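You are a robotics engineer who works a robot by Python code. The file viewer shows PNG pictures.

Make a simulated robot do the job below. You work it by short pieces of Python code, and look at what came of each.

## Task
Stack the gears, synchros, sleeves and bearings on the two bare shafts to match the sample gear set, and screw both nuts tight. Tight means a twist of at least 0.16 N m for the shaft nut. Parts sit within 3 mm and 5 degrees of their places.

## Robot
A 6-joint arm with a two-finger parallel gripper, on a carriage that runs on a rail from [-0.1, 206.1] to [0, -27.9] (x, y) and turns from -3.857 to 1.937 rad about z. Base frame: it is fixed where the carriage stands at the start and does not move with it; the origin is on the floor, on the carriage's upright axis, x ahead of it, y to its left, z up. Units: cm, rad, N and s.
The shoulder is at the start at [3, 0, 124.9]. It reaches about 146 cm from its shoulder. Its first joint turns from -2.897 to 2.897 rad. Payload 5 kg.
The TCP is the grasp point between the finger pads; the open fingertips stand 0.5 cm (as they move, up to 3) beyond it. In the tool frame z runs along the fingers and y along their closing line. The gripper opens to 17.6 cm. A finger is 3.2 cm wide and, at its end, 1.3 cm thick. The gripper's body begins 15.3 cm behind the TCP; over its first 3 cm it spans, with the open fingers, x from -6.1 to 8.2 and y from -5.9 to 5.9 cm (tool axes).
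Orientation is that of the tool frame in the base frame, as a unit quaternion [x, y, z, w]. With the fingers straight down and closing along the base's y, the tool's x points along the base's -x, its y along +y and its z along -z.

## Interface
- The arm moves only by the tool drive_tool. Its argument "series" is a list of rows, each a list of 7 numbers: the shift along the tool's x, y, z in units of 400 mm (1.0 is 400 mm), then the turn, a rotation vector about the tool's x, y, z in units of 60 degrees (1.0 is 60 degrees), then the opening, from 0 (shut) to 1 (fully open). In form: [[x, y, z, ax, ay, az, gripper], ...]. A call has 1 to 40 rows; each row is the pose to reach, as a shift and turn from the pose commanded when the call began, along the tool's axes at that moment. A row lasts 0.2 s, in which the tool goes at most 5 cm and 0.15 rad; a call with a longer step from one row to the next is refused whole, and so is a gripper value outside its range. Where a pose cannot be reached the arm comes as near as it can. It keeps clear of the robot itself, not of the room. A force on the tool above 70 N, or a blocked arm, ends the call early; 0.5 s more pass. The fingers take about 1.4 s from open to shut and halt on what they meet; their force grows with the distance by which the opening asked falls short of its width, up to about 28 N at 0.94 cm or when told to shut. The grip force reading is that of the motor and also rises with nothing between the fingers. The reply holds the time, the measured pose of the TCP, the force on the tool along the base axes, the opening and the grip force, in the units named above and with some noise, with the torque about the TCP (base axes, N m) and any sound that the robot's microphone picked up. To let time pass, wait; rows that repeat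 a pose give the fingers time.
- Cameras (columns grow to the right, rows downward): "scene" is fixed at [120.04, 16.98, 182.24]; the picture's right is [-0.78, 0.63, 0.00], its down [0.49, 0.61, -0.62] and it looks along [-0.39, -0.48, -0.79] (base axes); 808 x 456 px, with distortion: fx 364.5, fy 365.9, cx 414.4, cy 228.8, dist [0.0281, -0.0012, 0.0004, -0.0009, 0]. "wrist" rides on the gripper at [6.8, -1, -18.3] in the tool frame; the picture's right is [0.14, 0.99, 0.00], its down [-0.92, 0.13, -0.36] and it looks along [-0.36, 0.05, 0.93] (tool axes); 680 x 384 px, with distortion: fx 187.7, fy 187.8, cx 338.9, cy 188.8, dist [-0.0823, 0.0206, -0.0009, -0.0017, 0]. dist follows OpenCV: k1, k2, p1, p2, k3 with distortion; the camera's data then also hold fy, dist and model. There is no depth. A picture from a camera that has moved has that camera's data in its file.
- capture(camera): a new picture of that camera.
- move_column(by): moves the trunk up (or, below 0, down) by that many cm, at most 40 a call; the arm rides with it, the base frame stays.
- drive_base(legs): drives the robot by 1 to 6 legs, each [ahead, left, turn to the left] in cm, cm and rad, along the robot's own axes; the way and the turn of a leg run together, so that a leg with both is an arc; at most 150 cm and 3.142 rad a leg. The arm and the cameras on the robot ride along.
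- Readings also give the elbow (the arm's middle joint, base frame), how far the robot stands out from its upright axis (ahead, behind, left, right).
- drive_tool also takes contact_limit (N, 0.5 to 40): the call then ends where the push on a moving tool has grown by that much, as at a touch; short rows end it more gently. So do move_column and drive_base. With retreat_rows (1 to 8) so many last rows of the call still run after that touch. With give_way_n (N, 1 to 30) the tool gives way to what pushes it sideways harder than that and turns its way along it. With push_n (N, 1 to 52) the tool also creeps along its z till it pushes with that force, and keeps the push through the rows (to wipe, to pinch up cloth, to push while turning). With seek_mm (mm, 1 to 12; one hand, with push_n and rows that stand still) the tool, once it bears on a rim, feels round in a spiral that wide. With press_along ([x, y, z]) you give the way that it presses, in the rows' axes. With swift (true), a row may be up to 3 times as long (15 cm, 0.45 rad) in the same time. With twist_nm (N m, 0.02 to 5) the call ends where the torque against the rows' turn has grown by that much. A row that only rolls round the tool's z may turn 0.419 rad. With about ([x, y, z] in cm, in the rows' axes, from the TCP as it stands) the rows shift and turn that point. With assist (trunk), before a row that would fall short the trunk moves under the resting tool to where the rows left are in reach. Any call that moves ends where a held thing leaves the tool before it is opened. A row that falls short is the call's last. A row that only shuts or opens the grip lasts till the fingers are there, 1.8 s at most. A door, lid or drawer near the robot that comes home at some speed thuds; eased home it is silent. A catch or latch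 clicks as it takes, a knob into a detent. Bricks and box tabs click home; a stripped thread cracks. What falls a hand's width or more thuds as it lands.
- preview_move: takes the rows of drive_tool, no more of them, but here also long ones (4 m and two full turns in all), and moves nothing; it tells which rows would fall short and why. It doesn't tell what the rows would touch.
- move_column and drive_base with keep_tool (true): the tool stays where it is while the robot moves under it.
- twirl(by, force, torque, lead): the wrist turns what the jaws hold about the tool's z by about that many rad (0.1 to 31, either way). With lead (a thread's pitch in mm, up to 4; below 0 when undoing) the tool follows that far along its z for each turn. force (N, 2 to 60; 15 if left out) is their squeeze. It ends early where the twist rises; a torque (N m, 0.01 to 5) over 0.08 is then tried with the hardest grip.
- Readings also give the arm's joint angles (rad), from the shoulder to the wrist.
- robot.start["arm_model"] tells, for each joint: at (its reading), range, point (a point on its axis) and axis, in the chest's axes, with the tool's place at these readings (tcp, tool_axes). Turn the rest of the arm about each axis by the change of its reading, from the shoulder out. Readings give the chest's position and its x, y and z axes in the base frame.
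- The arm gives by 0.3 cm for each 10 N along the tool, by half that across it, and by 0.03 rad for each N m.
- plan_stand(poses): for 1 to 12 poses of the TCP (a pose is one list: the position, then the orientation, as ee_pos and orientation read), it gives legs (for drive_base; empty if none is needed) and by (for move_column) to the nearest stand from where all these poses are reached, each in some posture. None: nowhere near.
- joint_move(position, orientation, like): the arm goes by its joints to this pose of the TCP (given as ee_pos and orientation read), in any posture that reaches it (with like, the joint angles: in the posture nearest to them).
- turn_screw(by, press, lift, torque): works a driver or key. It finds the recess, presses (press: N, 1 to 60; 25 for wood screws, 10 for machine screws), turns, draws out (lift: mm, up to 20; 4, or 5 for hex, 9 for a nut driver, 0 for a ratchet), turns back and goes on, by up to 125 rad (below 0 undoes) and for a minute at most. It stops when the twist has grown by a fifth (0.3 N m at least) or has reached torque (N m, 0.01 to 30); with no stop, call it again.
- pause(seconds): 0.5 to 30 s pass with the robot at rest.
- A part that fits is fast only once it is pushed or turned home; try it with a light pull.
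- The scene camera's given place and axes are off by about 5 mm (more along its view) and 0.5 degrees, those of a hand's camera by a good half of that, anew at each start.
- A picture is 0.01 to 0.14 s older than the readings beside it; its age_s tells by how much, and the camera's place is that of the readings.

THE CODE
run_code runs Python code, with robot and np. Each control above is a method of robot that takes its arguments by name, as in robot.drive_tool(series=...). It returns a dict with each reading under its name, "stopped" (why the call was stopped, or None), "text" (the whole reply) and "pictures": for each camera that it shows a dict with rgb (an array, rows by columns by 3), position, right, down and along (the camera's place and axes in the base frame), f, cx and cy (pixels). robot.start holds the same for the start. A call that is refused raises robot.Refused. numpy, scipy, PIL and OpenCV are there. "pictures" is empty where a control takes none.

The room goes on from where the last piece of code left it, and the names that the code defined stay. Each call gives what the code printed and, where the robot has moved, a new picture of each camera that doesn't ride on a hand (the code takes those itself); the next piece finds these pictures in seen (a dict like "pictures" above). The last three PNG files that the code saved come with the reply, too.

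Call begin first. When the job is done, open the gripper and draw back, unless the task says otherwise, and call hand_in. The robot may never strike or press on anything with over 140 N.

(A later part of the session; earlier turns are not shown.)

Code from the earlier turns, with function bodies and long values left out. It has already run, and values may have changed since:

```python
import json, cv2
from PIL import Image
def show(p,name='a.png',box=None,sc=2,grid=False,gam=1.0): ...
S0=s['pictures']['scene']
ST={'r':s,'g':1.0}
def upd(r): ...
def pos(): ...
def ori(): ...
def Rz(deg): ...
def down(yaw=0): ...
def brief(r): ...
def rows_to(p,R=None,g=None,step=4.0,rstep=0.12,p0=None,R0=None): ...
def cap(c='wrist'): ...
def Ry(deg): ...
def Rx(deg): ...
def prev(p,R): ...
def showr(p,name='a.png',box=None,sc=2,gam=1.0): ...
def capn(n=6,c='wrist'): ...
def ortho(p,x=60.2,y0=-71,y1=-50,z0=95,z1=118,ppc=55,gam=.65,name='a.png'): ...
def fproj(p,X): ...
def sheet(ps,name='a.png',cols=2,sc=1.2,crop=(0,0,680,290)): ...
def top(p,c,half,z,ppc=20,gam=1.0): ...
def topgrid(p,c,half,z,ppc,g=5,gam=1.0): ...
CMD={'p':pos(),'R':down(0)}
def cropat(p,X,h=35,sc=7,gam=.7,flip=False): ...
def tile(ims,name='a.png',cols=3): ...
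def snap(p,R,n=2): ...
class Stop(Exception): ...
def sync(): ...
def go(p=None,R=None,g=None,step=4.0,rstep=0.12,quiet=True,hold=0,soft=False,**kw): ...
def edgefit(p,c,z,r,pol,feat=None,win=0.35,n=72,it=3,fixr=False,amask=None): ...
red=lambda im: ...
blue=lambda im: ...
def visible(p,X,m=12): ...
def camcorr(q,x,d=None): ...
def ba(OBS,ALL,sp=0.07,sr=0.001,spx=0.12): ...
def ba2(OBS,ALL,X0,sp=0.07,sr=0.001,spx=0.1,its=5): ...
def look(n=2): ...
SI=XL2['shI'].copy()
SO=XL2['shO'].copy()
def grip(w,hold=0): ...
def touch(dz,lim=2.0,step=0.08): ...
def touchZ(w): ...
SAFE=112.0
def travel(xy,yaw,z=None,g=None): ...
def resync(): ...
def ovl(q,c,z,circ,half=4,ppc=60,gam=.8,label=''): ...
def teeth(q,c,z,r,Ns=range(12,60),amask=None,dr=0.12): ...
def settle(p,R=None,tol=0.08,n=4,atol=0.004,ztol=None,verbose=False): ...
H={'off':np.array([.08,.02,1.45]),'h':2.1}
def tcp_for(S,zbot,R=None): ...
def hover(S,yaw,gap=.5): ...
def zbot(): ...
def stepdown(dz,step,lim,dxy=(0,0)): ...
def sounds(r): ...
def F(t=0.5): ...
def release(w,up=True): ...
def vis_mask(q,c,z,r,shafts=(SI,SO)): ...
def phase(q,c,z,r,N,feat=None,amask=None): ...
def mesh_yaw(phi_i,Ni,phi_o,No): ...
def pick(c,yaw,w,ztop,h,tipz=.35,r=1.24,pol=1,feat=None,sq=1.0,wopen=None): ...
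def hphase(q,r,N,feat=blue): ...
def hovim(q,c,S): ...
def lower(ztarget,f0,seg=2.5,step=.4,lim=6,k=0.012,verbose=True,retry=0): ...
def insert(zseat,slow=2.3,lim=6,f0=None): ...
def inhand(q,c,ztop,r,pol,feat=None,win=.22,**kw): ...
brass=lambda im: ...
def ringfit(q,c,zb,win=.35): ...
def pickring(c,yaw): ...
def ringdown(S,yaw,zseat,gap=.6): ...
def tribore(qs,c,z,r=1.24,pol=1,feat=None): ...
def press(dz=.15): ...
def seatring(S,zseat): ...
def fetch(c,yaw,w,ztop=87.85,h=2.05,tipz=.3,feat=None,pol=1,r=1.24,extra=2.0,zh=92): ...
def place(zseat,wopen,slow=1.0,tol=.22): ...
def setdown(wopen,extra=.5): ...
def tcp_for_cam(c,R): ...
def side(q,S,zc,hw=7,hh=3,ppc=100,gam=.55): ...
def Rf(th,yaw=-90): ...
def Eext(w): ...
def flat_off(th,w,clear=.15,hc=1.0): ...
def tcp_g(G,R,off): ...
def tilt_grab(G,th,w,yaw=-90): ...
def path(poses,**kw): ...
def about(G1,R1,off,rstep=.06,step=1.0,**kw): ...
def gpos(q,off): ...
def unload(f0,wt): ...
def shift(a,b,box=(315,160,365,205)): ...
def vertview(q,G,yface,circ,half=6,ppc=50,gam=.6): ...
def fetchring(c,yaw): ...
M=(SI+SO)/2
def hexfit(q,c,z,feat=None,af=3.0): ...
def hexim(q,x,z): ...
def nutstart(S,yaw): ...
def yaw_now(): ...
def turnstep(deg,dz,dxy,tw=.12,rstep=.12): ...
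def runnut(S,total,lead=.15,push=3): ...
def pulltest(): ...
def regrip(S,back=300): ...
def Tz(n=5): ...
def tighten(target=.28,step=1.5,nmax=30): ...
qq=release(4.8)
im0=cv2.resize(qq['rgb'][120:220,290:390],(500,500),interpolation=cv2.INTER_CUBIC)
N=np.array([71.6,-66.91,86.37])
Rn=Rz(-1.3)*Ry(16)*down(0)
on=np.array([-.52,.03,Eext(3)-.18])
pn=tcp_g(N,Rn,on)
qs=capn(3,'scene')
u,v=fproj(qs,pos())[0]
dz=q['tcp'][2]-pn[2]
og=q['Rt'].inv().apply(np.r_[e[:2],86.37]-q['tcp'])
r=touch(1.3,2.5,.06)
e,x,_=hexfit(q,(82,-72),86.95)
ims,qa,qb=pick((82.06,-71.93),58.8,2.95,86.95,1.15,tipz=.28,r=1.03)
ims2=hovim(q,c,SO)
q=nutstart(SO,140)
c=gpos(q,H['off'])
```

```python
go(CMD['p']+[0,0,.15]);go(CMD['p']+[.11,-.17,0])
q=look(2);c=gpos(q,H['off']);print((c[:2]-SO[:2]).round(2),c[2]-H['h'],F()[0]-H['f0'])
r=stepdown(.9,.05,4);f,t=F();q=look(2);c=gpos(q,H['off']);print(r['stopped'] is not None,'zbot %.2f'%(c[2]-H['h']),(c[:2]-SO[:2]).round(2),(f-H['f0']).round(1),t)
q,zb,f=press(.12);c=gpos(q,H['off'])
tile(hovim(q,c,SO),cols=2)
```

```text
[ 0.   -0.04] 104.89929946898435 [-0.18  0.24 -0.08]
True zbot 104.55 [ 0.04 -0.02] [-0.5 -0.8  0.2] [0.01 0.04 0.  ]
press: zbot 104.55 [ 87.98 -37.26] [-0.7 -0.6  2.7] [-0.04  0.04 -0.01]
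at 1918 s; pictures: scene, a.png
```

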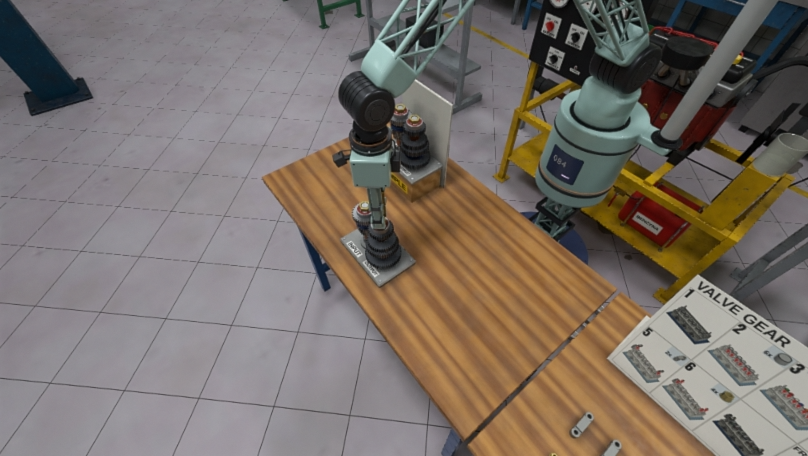

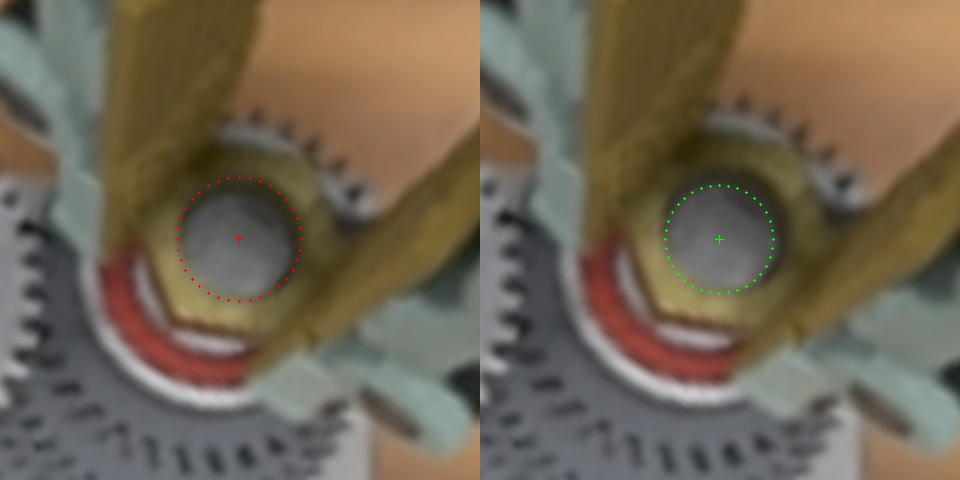

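```python
st=runnut(SO,300,lead=.17,push=2.5)
assert not st
go(CMD['p']+[0,0,.1]);assert pulltest()<-1.5;go(CMD['p']-[0,0,.1])
for i in range(5):
    regrip(SO)
    if runnut(SO,300,lead=.16,push=1.5): break
q=look(3);show(q,'a.png',box=(270,110,410,240),sc=6,gam=.7)
```

```text
turned 45 yaw 95 zbot 104.57 [-0.01 -0.02] F [ 0.1 -0.7  2.8] T [0.04, -0.03, -0.02] [0.03 0.   0.02] w 3.0 j6 -1.775 None []
turned 90 yaw 50 zbot 104.45 [ 0.01 -0.02] F [-3.4  0.9  2.9] T [-0.12, 0.09, -0.01] [-0.12  0.12  0.02] w 3.0 j6 -0.988 None []
turned 135 yaw 5 zbot 104.41 [0.03 0.01] F [-6.4  4.5  3.6] T [0.03, 0.02, 0.03] [0.   0.02 0.03] w 3.0 j6 -0.208 None []
turned 180 yaw -40 zbot 104.46 [-0.01  0.07] F [-1.   4.6  3.1] T [0.07, 0.07, 0.04] [0.12 0.05 0.03] w 3.0 j6 0.579 None []
turned 225 yaw -85 zbot 104.46 [-0.    0.11] F [1.7 2.1 3.1] T [0.05, 0.02, 0.03] [ 0.05 -0.02  0.02] w 3.0 j6 1.365 None []
turned 270 yaw -130 zbot 104.42 [0.09 0.05] F [3.7 1.2 2.9] T [0.03, 0.01, 0.02] [-0.01  0.04  0.03] w 3.0 j6 2.154 None []
turned 300 yaw -160 zbot 104.40 [ 0.02 -0.01] F [-0.3 -0.4  3.4] T [0.01, -0.01, 0.04] [-0.02  0.01  0.02] w 3.0 j6 2.686 None []
pull [ 0.1 -1.  -7.7] zbot 104.32
back [-1.6  0.3 -3.2]
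regrip w 2.99 [ 1.5  1.  -0.2] zbot 104.35
turned 45 yaw 95 zbot 104.27 [-0.02  0.08] F [-0.   4.5  0.1] T [0.08, -0.03, 0.01] [0.04 0.02 0.04] w 2.99 j6 -1.775 None []
turned 90 yaw 50 zbot 104.33 [0.03 0.03] F [-0.3  5.4  0.2] T [0.01, -0.02, 0.01] [0.01 0.   0.02] w 2.99 j6 -0.99 None []
turned 135 yaw 5 zbot 104.29 [0.11 0.04] F [ 3.4 -1.5  0.3] T [0.03, 0.03, 0.05] [ 0.01 -0.02  0.06] w 2.99 j6 -0.201 None []
turned 180 yaw -40 zbot 104.30 [0.03 0.07] F [0.4 0.7 0. ] T [0.04, 0.04, 0.0] [-0.03 -0.05  0.  ] w 2.99 j6 0.585 None []
turned 225 yaw -85 zbot 104.21 [ 0.03 -0.04] F [-1.6 -1.7  2.4] T [0.0, -0.01, 0.01] [-0.02  0.03  0.02] w 2.99 j6 1.375 None []
turned 270 yaw -130 zbot 104.21 [-0.08  0.07] F [ 2.9 -2.6  0.4] T [-0.03, 0.01, 0.02] [-0.01 -0.03  0.01] w 2.99 j6 2.161 None []
turned 300 yaw -160 zbot 104.21 [-0.05 -0.04] F [-3.9 -0.8  2.5] T [-0.03, 0.01, 0.02] [-0.02  0.03  0.02] w 2.99 j6 2.686 None []
regrip w 3.0 [ 0.6  0.7 -0.2] zbot 104.31
turned 45 yaw 95 zbot 104.27 [-0.    0.14] F [ 0.2  4.6 -0.1] T [0.0, 0.02, 0.01] [ 0.01 -0.07  0.04] w 3.0 j6 -1.772 None []
turned 90 yaw 50 zbot 104.21 [0.05 0.11] F [4.3 1.3 4.5] T [0.03, 0.05, 0.01] [0.03 0.01 0.04] w 3.0 j6 -0.976 None []
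turned 135 yaw 5 zbot 104.14 [-0.02  0.01] F [ 1.9 -1.8  2.4] T [-0.03, 0.03, 0.02] [0.01 0.02 0.07] w 3.0 j6 -0.195 None []
turned 180 yaw -40 zbot 104.09 [ 0.07 -0.07] F [ 0.1 -0.1  0.1] T [-0.02, 0.07, 0.03] [ 0.02  0.01 -0.02] w 3.0 j6 0.59 None []
turned 225 yaw -85 zbot 104.15 [ 0.03 -0.03] F [-2.1 -2.2  0.4] T [-0.03, 0.0, 0.0] [-0.08  0.02  0.04] w 3.0 j6 1.384 None []
turned 270 yaw -130 zbot 104.11 [ 0.05 -0.04] F [-0.1  0.3  2.8] T [-0.06, 0.05, 0.04] [-0.02  0.01  0.01] w 3.0 j6 2.157 None []
turned 300 yaw -160 zbot 104.07 [-0.07 -0.06] F [-1.8 -2.7  3. ] T [-0.09, 0.08, 0.01] [-0.07  0.02 -0.03] w 3.0 j6 2.69 None []
regrip w 2.98 [1.3 1.9 0.4] zbot 104.01
turned 45 yaw 95 zbot 104.07 [0.   0.08] F [-0.  -0.8  0.2] T [-0.02, -0.03, 0.03] [ 0.01  0.02 -0.02] w 2.98 j6 -1.78 None []
turned 90 yaw 50 zbot 103.98 [0.02 0.02] F [-0.5  0.1  0.5] T [0.02, 0.06, 0.01] [ 0.    0.02 -0.02] w 2.98 j6 -0.988 None []
turned 135 yaw 5 zbot 104.04 [0.11 0.05] F [-0.4  2.3  0.3] T [0.01, 0.02, 0.05] [ 0.02 -0.01 -0.02] w 2.98 j6 -0.201 None []
turned 180 yaw -40 zbot 103.98 [0.07 0.02] F [ 0.  -0.2  0.7] T [0.02, 0.01, 0.04] [0.   0.03 0.  ] w 2.98 j6 0.581 None []
turned 225 yaw -85 zbot 103.97 [0.1  0.03] F [-2.1  1.2  2.8] T [-0.01, -0.01, 0.02] [-0.02  0.01 -0.05] w 2.98 j6 1.368 None []
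turned 270 yaw -130 zbot 103.99 [0.02 0.03] F [5.2 1.  0.6] T [0.05, -0.04, 0.0] [ 0.03 -0.02  0.01] w 2.98 j6 2.159 None []
turned 300 yaw -160 zbot 103.94 [ 0.06 -0.  ] F [0.4 0.4 0.6] T [0.02, -0.02, 0.05] [0.02 0.03 0.02] w 2.98 j6 2.681 None []
regrip w 3.01 [2.1 2.7 0.2] zbot 103.84
turned 45 yaw 95 zbot 103.81 [0.07 0.11] F [-0.1  5.   0. ] T [-0.03, -0.06, 0.01] [-0.03  0.    0.05] w 3.01 j6 -1.777 None []
turned 90 yaw 50 zbot 103.84 [0.04 0.03] F [0.8 0.8 0.3] T [0.0, -0.01, 0.03] [ 0.04  0.   -0.02] w 3.01 j6 -0.993 None []
turned 135 yaw 5 zbot 103.76 [ 0.12 -0.02] F [ 2.3 -1.7  0.1] T [-0.02, 0.01, 0.05] [ 0.02 -0.03  0.05] w 3.01 j6 -0.199 None []
turned 180 yaw -40 zbot 103.82 [ 0.09 -0.06] F [ 2.9 -2.4  0.3] T [0.0, 0.0, 0.03] [-0.14 -0.12  0.02] w 3.01 j6 0.588 None []
turned 225 yaw -84 zbot 103.71 [ 0.05 -0.08] F [ 0.9 -0.3  0.3] T [-0.01, 0.0, -0.19] [-0.01  0.   -0.15] w 3.01 j6 1.344 stopped in row 7: the torque grew by the amount asked; the commanded pose is now the measured one []
at 2079 s; pictures: scene, a.png
```

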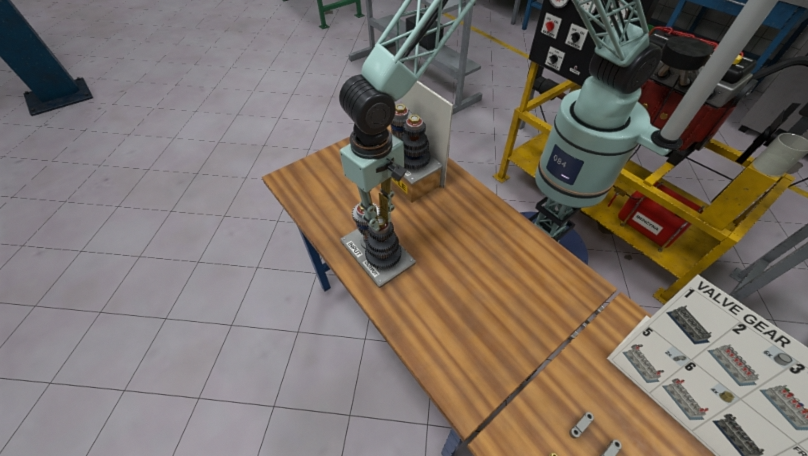

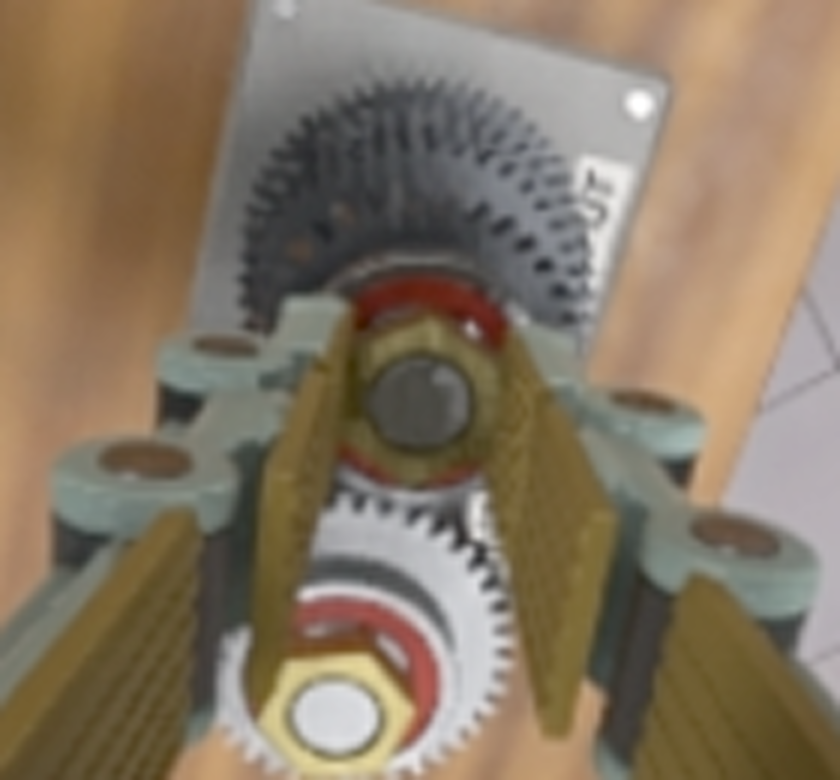

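```python
tighten(.285,1.5,22);print(Tz(8))
```

```text
yaw cmd -85.2 meas -84.4 Tz 0.165 [0.2 0.2 0. ] w 3.01 gf 27.6 []
yaw cmd -86.7 meas -86.0 Tz 0.155 [0.3 0.4 0.1] w 3.01 gf 27.4 []
yaw cmd -88.2 meas -87.4 Tz 0.205 [-0.1  0.1 -0. ] w 3.01 gf 28.0 []
yaw cmd -89.7 meas -89.0 Tz 0.220 [ 1.7  2.7 -0.1] w 3.01 gf 27.7 []
yaw cmd -91.2 meas -90.5 Tz 0.208 [0.2 0.5 0.1] w 3.01 gf 27.2 []
yaw cmd -92.7 meas -91.9 Tz 0.198 [0.6 0.2 0.1] w 3.01 gf 27.9 []
yaw cmd -94.2 meas -93.4 Tz 0.235 [-0.1  0.   0.1] w 3.01 gf 27.9 []
yaw cmd -95.7 meas -94.9 Tz 0.235 [ 0.1 -0.1 -0. ] w 3.01 gf 27.2 []
yaw cmd -97.2 meas -96.1 Tz 0.278 [-0.  -0.  -0.1] w 3.01 gf 28.2 []
yaw cmd -98.7 meas -97.9 Tz 0.255 [ 0.4  0.2 -0.1] w 3.01 gf 27.7 []
yaw cmd -100.2 meas -99.2 Tz 0.282 [-2.3  1.8  0.2] w 3.01 gf 27.2 []
yaw cmd -101.7 meas -100.7 Tz 0.232 [-0.   0.3 -0.1] w 3.01 gf 28.1 []
yaw cmd -103.2 meas -101.4 Tz 0.725 [-0.1  0.5 -0. ] w 3.02 gf 27.5 []
(np.float64(0.64), array([-0.005  ,  0.18125, -0.0325 ]))
at 2116 s; pictures: scene
```

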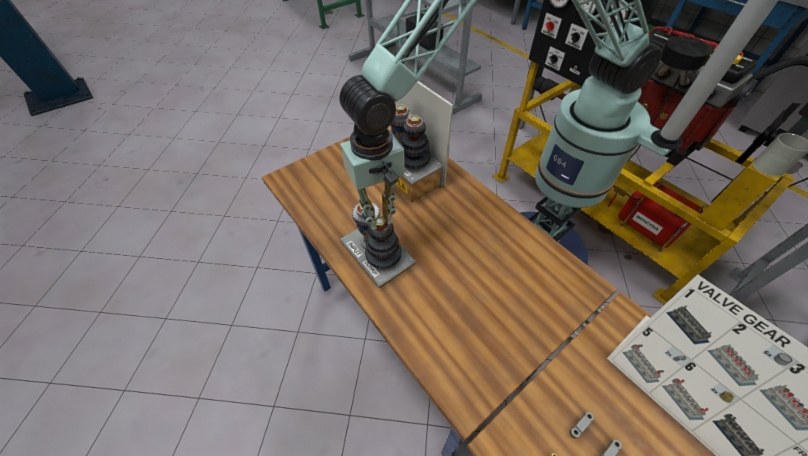

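```python
print(ST['r']['text'])
zt=look(2)['tcp'][2]
r=grip(4.8,1);print(sounds(r),Tz(3))
go(CMD['p']+[0,0,3.5],step=1,contact_limit=8);sync()
R=down(-99.5);go([*SI[:2],zt+3.5],R)
q=settle([*SI[:2],zt+1.5],R,n=2,atol=.005);go([*SI[:2],zt+.12],step=.2,contact_limit=5);q=settle([*SI[:2],zt+.12],R,n=3,atol=.005,tol=.07)
H['f0']=F(1)[0];grip(3.4);r=grip(1.9,2);print(r['gripper_width'],Tz(4))
t=tighten(.26,.6,10);print(Tz(6))
r=grip(4.8,1);print(sounds(r));go(CMD['p']+[0,0,4],step=1,contact_limit=8)
q=look(3);show(q,'a.png',box=(270,70,410,240),sc=6,gam=.7)
```

```text
clock: 2116.3
ee_pos: [88.04, -37.41, 107.05]
orientation: [0.776, 0.631, 0.0, 0.001]
wrist_force: [0.3, -0.9, 0.4]
mean force: [-0.11, 0.27, 0.53]
torque: [-0.04, -0.04, 0.73]
gripper_width: 3.02
grip_force: 28.2
joint angles: [0.113, 0.757, 0.0, 1.56, -0.003, 0.822, 1.663]
elbow: [50.5, -32.96, 169.11]
trunk travel left (down, up): [-21.6, 13.4]
robot x, y, heading: [-0.03, -27.68, 0.003]
stands out: [94.6, 24.7, 256.6, 24.7]
chest position: [-0.05, -27.5, 124.79]
chest axes: [[1.0, 0.0, 0.0], [0.0, 1.0, 0.0], [0.0, 0.0, 1.0]]
[] (np.float64(0.0), array([ 0.30666667, -0.01      ,  0.08      ]))
3.0 (np.float64(-0.004999999999999999), array([-0.525 ,  0.3275,  0.085 ]))
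yaw cmd -100.1 meas -99.8 Tz 0.210 [-0.5  0.   0. ] w 3.0 gf 28.2 []
yaw cmd -100.7 meas -100.3 Tz 0.348 [1.9 2.2 0.4] w 3.0 gf 27.3 []
(np.float64(0.28), array([ 2.135     ,  2.29833333, -0.02333333]))
[]
at 2146 s; pictures: scene, a.png
```

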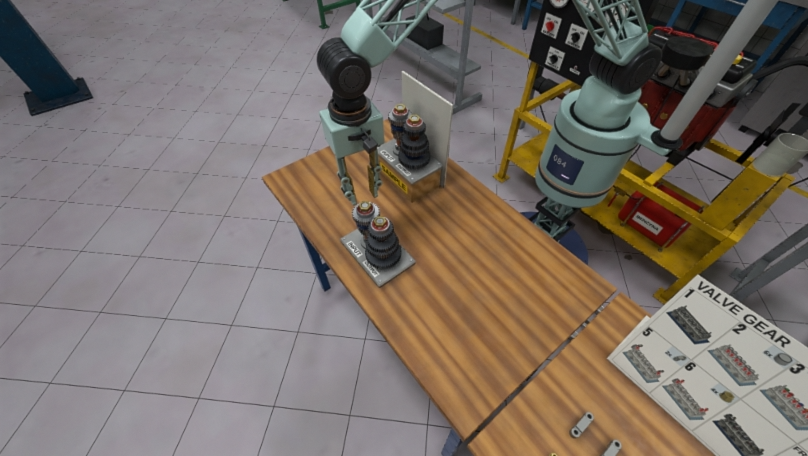

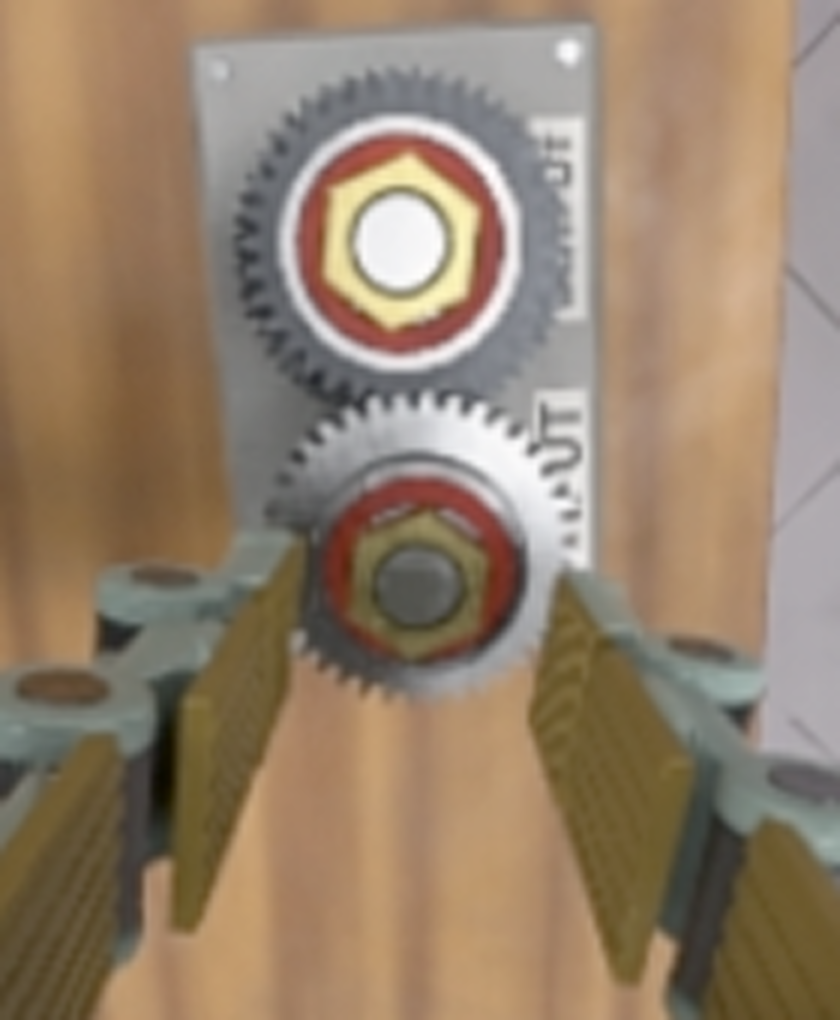

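```python
go([*CMD['p'][:2],SAFE+2]);go([77,-32,SAFE+2],down(-90),g=.02);sync()
Rs7=Rz(12)*Rx(-58)*down(-90)
p7=tcp_for_cam([68,-28,104.3],Rs7);print(p7)
print(robot.preview_move(series=rows_to(p7,Rs7,None,2,.07,CMD['p'],CMD['R']))['text'])
go(p7+[0,0,10],Rs7,step=2,rstep=.07);go(p7,step=.5,contact_limit=6);V3=look(6)
go(p7-[0,0,6.5],step=.5,contact_limit=6,soft=True);V4=look(6)
a=side(V3,M,96.5,hw=10,hh=10,ppc=42);b=side(V4,M,96.5,hw=10,hh=10,ppc=42)
tile([a,b],cols=2)
Image.fromarray(side(V3,M,103.3,hw=8,hh=2.5,ppc=90)).save('b.png')
```

```text
[ 72.90911414 -46.44860402 100.14149392]
every row is in reach
at 2161 s; pictures: scene, a.png, b.png
```

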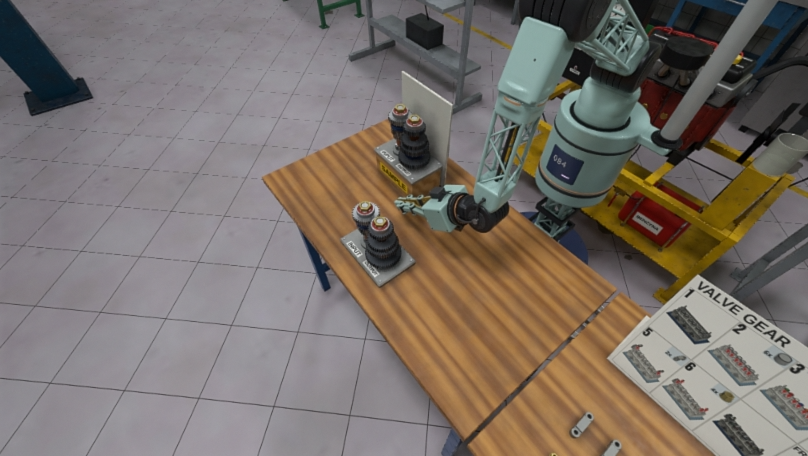

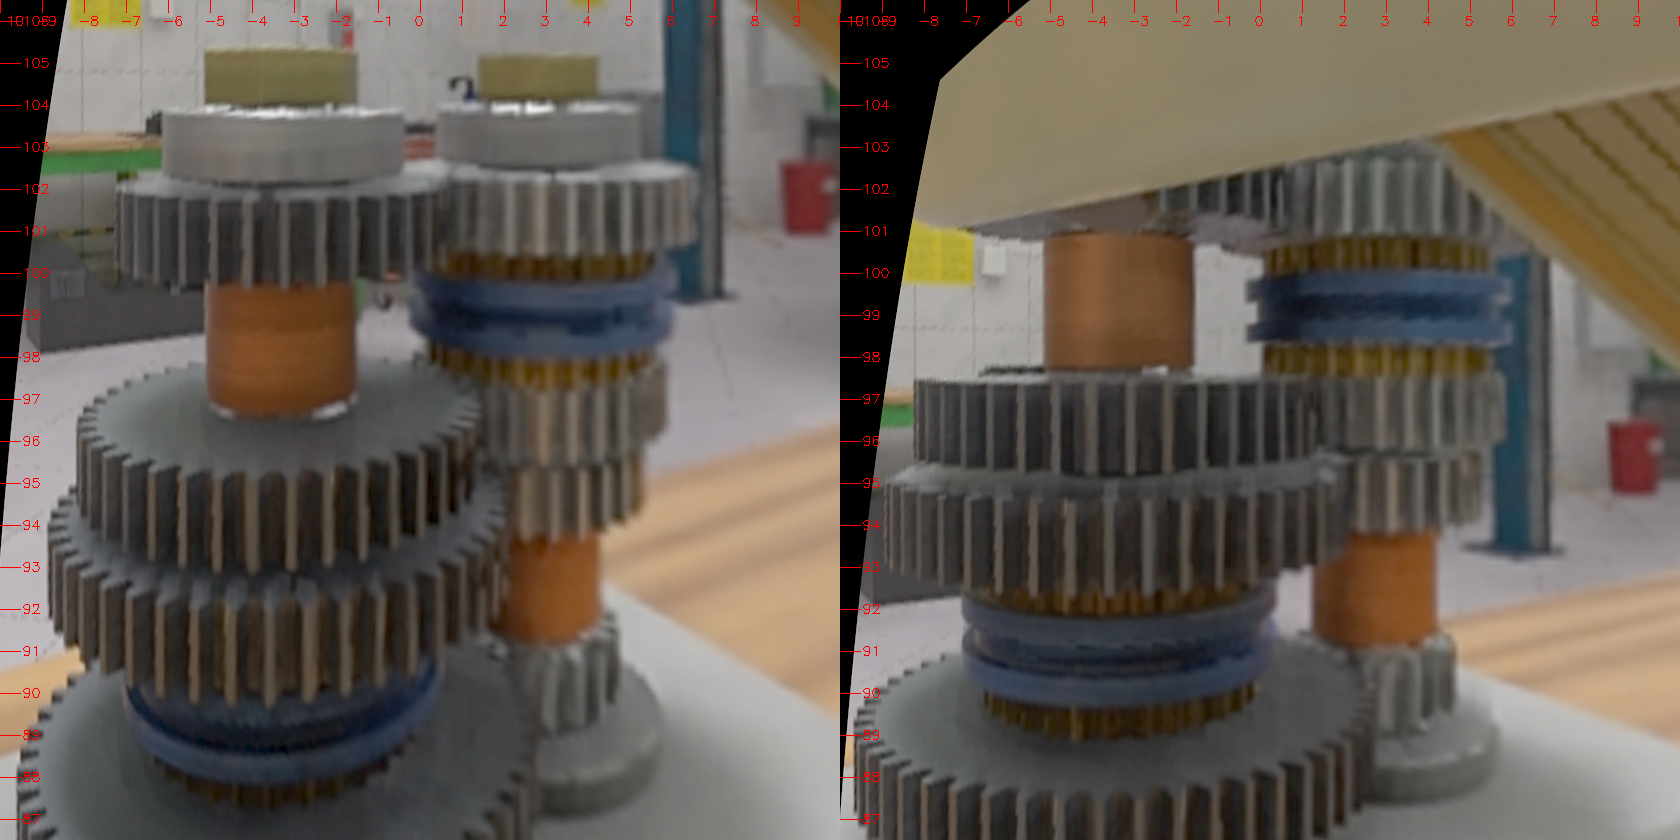

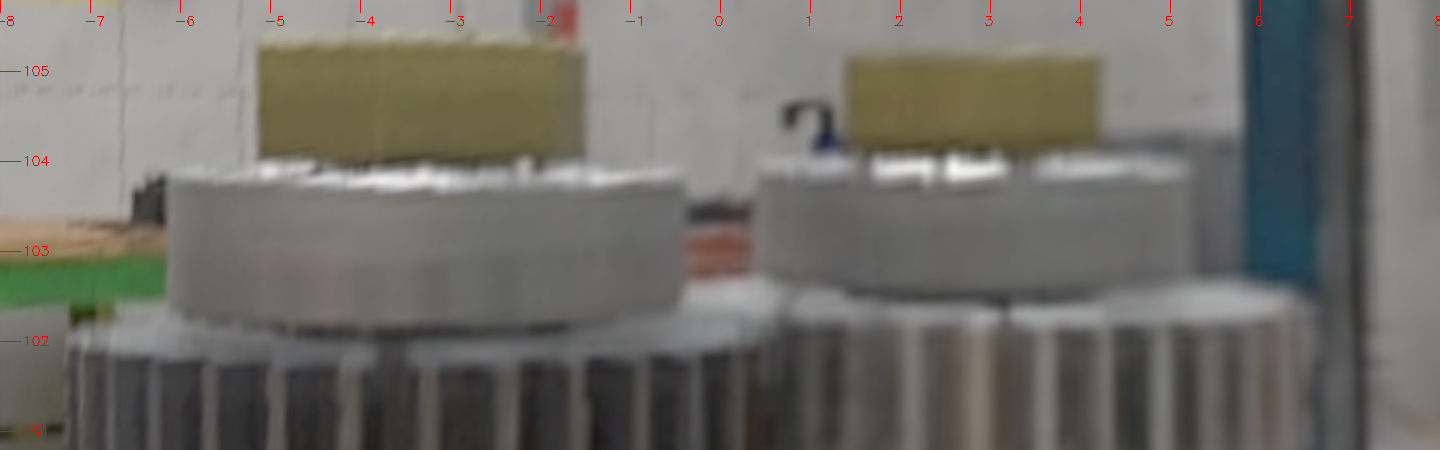

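```python
go(p7+[0,4,18],Rs7,step=2);go([70,-15,128],down(-60),step=2,rstep=.07);go([65,-8,130],down(0),g=1.0);grip(17.6,2);brief(ST['r'])
qs=capn(4,'scene')
tile([cv2.resize(x['rgb'][60:300,250:490],None,fx=3.4,fy=3.4,interpolation=cv2.INTER_CUBIC) for x in (S0,qs)],cols=2)
```

```text
t 2170.9 p [65.05, -7.87, 129.95] F [0.3, 0.8, 0.6] T [0.0, 0.02, -0.01] w 17.62 gf 0.2 stop None
at 2171 s; pictures: scene, a.png
```

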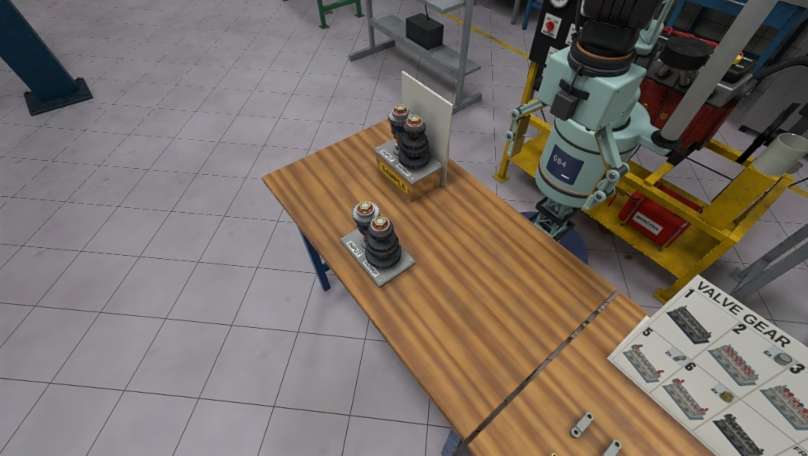

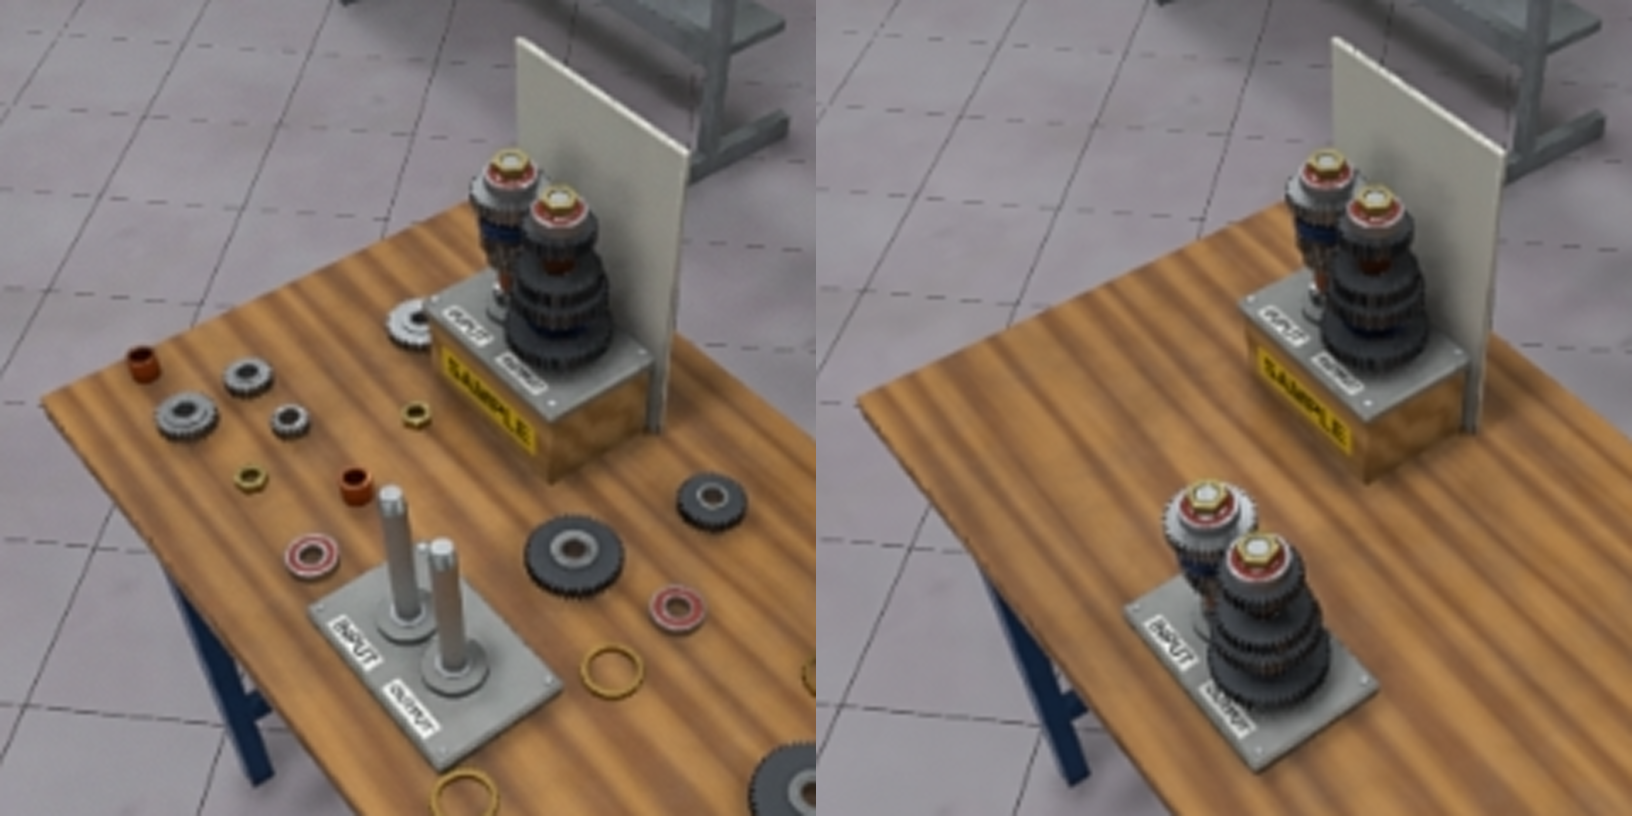

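Request:
hand_in()

```text
Handed in.
```

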